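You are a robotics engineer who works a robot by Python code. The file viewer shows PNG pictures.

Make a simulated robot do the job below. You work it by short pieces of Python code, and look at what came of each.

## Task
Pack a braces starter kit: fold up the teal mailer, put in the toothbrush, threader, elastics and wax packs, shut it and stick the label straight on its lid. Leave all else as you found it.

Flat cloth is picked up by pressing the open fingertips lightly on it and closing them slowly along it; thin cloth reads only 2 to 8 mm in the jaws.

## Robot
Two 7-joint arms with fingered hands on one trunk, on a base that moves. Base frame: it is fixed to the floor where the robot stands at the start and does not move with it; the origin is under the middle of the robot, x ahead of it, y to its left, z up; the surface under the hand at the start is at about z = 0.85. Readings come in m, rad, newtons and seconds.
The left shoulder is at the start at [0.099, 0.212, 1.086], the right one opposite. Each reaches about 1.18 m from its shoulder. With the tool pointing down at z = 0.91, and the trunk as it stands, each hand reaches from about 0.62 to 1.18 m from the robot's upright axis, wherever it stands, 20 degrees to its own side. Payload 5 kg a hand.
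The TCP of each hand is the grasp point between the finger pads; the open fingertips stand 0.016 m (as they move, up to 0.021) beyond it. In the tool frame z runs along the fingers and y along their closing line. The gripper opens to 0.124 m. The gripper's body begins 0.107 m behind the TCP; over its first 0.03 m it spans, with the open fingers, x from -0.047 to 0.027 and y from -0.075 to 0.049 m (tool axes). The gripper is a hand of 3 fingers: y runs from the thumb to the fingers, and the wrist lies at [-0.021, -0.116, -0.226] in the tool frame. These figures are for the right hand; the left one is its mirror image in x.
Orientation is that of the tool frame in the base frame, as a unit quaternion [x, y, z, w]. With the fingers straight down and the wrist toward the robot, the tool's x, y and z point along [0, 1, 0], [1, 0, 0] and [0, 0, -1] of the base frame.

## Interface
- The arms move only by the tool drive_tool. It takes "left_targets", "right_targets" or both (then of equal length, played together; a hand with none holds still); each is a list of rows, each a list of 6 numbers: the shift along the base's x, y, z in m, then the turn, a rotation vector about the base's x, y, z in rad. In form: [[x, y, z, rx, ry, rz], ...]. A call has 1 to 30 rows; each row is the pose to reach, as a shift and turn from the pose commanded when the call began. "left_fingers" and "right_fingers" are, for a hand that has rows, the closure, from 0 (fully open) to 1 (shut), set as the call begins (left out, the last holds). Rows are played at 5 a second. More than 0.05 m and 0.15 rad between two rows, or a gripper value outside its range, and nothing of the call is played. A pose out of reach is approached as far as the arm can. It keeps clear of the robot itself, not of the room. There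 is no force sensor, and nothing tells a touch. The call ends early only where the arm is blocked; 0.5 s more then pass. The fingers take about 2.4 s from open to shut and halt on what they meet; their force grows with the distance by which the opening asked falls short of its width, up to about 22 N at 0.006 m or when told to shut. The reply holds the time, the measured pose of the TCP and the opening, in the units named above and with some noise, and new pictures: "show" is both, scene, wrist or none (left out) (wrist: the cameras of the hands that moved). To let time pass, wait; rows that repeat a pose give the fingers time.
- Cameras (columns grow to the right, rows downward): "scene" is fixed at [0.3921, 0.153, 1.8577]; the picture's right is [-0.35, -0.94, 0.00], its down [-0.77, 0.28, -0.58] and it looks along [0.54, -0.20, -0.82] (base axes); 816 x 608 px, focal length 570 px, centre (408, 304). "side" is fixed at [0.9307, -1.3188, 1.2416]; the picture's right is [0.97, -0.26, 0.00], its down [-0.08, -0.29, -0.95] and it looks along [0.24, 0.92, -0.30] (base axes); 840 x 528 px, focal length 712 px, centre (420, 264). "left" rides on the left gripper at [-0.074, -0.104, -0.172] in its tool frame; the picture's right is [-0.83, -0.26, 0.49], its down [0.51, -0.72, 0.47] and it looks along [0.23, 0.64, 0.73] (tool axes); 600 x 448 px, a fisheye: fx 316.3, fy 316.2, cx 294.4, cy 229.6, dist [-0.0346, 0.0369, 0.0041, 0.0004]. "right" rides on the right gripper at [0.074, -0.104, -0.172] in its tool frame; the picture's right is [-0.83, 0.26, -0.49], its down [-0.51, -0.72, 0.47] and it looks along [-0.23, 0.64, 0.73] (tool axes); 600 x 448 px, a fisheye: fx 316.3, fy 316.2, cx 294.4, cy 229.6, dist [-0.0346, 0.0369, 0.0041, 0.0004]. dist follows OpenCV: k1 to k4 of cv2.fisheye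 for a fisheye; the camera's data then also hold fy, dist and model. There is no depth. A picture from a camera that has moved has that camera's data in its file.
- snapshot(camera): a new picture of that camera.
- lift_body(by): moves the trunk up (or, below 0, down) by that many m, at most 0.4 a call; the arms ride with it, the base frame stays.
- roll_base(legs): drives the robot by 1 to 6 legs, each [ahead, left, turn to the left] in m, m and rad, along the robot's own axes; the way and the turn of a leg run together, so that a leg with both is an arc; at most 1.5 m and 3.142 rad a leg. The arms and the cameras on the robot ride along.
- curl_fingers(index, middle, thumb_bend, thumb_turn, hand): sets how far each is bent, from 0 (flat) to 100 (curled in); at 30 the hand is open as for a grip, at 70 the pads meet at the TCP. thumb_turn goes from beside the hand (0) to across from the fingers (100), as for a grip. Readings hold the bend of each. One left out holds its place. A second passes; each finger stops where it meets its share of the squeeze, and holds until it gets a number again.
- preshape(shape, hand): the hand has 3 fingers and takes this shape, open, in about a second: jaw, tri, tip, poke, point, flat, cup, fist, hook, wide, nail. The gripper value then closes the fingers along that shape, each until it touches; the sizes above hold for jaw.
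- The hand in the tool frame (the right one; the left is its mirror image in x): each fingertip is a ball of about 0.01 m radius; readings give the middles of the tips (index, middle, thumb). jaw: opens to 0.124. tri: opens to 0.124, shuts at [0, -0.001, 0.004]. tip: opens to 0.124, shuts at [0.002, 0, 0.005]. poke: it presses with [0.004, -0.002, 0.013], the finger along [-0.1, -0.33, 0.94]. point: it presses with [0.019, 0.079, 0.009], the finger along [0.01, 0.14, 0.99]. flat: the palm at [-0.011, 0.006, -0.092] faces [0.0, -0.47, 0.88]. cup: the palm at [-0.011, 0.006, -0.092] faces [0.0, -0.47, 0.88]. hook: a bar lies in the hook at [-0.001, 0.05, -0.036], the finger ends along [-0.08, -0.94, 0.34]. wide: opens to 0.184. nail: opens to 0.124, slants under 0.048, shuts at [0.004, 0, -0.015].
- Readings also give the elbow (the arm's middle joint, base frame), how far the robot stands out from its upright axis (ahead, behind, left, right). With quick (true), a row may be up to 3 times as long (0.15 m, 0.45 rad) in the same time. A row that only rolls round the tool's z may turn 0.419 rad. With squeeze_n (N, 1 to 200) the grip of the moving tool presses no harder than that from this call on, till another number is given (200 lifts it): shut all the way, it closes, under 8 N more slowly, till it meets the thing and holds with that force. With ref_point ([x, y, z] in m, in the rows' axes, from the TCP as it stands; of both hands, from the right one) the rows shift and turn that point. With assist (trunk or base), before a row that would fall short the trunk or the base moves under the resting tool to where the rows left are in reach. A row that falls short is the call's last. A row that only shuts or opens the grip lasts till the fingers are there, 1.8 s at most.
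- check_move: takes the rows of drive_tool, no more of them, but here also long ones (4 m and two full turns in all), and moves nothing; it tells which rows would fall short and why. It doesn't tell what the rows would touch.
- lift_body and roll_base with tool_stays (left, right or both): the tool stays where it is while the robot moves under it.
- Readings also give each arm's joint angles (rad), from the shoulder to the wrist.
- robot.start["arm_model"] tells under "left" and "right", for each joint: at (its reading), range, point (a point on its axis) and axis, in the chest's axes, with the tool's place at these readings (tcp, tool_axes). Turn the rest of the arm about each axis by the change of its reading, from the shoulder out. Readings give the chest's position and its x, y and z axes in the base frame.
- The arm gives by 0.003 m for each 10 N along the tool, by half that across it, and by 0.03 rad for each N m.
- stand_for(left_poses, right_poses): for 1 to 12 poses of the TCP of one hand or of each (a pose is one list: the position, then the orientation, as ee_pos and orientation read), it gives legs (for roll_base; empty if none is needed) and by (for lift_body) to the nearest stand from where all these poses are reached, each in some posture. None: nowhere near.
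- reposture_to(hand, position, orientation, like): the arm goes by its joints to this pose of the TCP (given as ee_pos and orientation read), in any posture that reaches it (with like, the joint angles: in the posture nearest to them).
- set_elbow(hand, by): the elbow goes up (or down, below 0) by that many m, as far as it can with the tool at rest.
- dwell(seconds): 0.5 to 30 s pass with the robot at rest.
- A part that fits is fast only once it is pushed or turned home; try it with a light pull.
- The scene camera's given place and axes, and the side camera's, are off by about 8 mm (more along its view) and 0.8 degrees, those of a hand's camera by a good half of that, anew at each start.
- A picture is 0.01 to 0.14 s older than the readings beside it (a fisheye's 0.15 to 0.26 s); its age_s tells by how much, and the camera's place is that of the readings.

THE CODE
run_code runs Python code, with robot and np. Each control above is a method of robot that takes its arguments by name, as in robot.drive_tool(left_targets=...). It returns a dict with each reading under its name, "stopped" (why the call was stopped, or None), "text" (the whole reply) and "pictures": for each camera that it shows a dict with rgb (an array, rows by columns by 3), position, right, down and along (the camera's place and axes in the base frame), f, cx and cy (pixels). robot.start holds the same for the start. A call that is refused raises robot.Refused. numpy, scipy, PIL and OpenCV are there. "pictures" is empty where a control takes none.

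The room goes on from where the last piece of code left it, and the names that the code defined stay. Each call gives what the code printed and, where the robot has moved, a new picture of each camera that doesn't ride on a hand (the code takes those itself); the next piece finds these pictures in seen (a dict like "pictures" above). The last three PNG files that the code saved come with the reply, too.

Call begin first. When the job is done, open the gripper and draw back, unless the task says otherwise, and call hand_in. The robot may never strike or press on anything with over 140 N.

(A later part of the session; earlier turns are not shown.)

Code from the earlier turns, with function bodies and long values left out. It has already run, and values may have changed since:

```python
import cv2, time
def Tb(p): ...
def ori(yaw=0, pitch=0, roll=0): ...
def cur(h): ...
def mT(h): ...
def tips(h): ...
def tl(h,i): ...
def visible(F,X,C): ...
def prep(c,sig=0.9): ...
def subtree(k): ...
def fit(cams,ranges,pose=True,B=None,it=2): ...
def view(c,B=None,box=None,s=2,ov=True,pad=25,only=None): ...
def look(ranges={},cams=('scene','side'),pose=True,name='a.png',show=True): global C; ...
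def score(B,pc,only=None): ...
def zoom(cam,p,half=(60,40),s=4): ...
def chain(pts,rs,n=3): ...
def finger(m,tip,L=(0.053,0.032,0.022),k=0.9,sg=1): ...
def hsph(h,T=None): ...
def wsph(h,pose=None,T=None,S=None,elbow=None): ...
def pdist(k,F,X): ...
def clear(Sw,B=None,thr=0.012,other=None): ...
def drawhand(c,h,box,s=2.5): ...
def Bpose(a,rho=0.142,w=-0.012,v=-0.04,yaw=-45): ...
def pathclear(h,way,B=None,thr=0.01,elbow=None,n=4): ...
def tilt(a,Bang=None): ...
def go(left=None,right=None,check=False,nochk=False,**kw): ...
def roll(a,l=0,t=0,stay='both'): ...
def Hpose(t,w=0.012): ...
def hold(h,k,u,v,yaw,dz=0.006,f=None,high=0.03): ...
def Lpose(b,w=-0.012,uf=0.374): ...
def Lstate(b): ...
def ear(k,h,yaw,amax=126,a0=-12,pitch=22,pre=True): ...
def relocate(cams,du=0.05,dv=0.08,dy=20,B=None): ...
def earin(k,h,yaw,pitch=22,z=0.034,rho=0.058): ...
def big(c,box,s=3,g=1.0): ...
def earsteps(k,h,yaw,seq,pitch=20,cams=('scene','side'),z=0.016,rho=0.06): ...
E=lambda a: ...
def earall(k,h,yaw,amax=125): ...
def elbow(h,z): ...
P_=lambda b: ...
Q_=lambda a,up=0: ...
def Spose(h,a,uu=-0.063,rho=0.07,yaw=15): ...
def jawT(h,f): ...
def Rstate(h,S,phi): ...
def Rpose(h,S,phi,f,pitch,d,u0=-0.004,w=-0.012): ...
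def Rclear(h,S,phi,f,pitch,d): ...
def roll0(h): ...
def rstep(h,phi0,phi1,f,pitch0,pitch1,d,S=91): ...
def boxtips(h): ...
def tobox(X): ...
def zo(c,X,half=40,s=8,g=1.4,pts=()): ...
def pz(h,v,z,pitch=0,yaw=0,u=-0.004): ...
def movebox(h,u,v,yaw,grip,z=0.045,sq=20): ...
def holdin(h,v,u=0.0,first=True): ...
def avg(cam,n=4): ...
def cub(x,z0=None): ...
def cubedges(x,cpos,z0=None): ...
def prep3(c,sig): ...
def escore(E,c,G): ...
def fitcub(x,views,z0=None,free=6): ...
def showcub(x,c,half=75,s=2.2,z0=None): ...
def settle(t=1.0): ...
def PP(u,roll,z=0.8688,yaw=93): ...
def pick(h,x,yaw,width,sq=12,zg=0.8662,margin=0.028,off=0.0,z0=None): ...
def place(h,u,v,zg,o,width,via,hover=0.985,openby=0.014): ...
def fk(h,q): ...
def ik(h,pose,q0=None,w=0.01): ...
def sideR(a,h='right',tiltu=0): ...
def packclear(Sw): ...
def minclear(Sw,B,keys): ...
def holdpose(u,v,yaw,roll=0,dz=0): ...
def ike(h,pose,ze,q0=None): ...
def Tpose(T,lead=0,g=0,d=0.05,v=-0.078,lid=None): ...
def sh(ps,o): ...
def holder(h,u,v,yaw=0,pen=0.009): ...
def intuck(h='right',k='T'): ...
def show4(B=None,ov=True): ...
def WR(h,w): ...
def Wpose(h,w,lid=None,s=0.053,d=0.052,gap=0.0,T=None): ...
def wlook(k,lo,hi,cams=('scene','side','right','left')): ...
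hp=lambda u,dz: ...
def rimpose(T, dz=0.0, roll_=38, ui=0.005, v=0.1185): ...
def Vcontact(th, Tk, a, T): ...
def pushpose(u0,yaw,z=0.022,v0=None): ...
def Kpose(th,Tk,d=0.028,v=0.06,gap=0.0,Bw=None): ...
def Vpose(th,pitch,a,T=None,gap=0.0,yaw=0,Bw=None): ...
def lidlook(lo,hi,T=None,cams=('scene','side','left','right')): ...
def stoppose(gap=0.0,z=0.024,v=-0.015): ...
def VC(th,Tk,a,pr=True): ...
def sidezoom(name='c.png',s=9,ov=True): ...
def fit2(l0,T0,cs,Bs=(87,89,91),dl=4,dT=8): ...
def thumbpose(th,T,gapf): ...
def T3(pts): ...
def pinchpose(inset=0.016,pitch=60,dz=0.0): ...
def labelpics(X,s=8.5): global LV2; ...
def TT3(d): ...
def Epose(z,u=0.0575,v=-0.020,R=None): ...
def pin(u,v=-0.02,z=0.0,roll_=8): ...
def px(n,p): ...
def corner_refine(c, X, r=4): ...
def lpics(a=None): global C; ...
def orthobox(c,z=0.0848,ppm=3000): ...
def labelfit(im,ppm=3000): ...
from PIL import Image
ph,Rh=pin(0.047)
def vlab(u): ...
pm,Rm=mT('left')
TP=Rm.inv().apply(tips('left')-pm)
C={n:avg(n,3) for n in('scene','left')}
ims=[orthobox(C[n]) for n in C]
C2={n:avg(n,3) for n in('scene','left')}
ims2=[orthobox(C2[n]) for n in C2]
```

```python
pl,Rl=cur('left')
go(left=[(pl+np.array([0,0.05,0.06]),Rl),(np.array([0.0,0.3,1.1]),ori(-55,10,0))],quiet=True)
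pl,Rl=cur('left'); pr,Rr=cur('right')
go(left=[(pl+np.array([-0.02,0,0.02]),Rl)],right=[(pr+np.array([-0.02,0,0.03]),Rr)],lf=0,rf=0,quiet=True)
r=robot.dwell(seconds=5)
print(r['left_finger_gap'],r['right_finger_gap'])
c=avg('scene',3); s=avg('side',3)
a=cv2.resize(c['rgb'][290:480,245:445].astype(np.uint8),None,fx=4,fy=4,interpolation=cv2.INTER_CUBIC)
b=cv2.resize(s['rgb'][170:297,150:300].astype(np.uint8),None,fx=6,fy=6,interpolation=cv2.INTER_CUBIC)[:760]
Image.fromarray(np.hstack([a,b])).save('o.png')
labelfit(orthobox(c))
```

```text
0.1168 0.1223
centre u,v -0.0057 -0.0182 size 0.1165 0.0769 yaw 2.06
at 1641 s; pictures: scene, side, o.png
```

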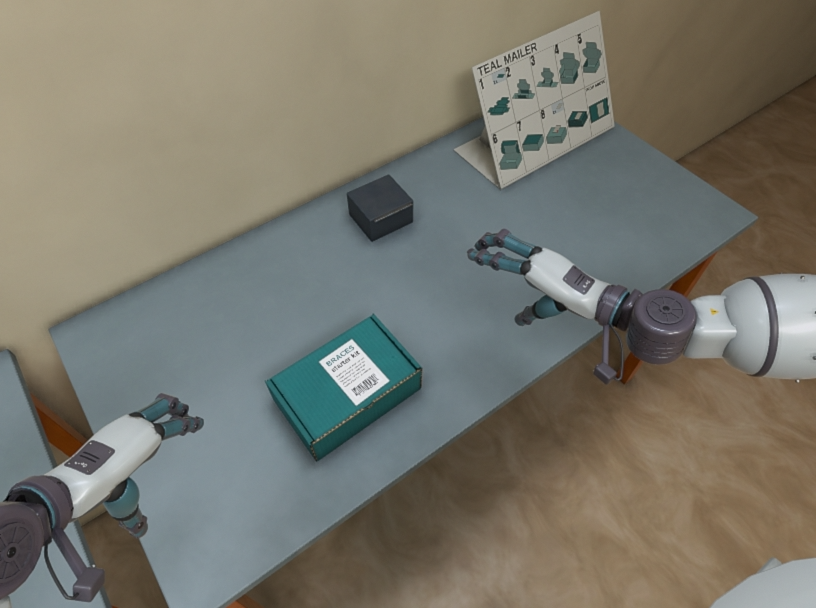

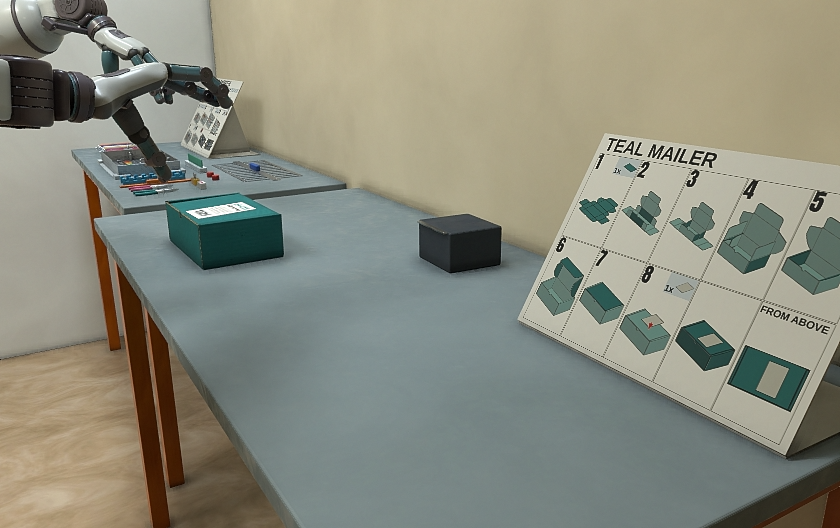

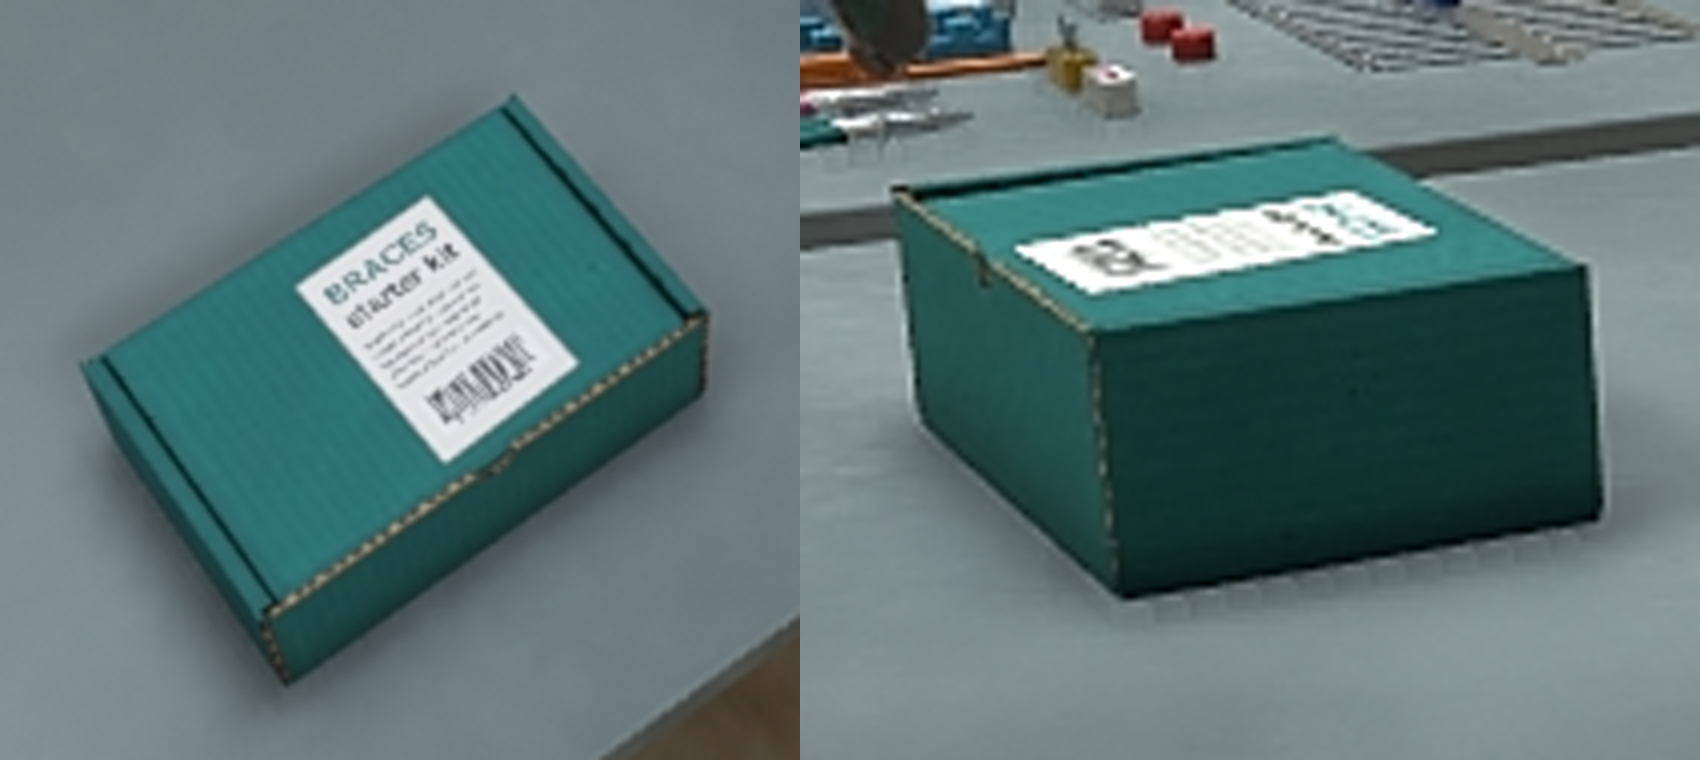

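Request:
hand_in()

```text
Handed in.
```

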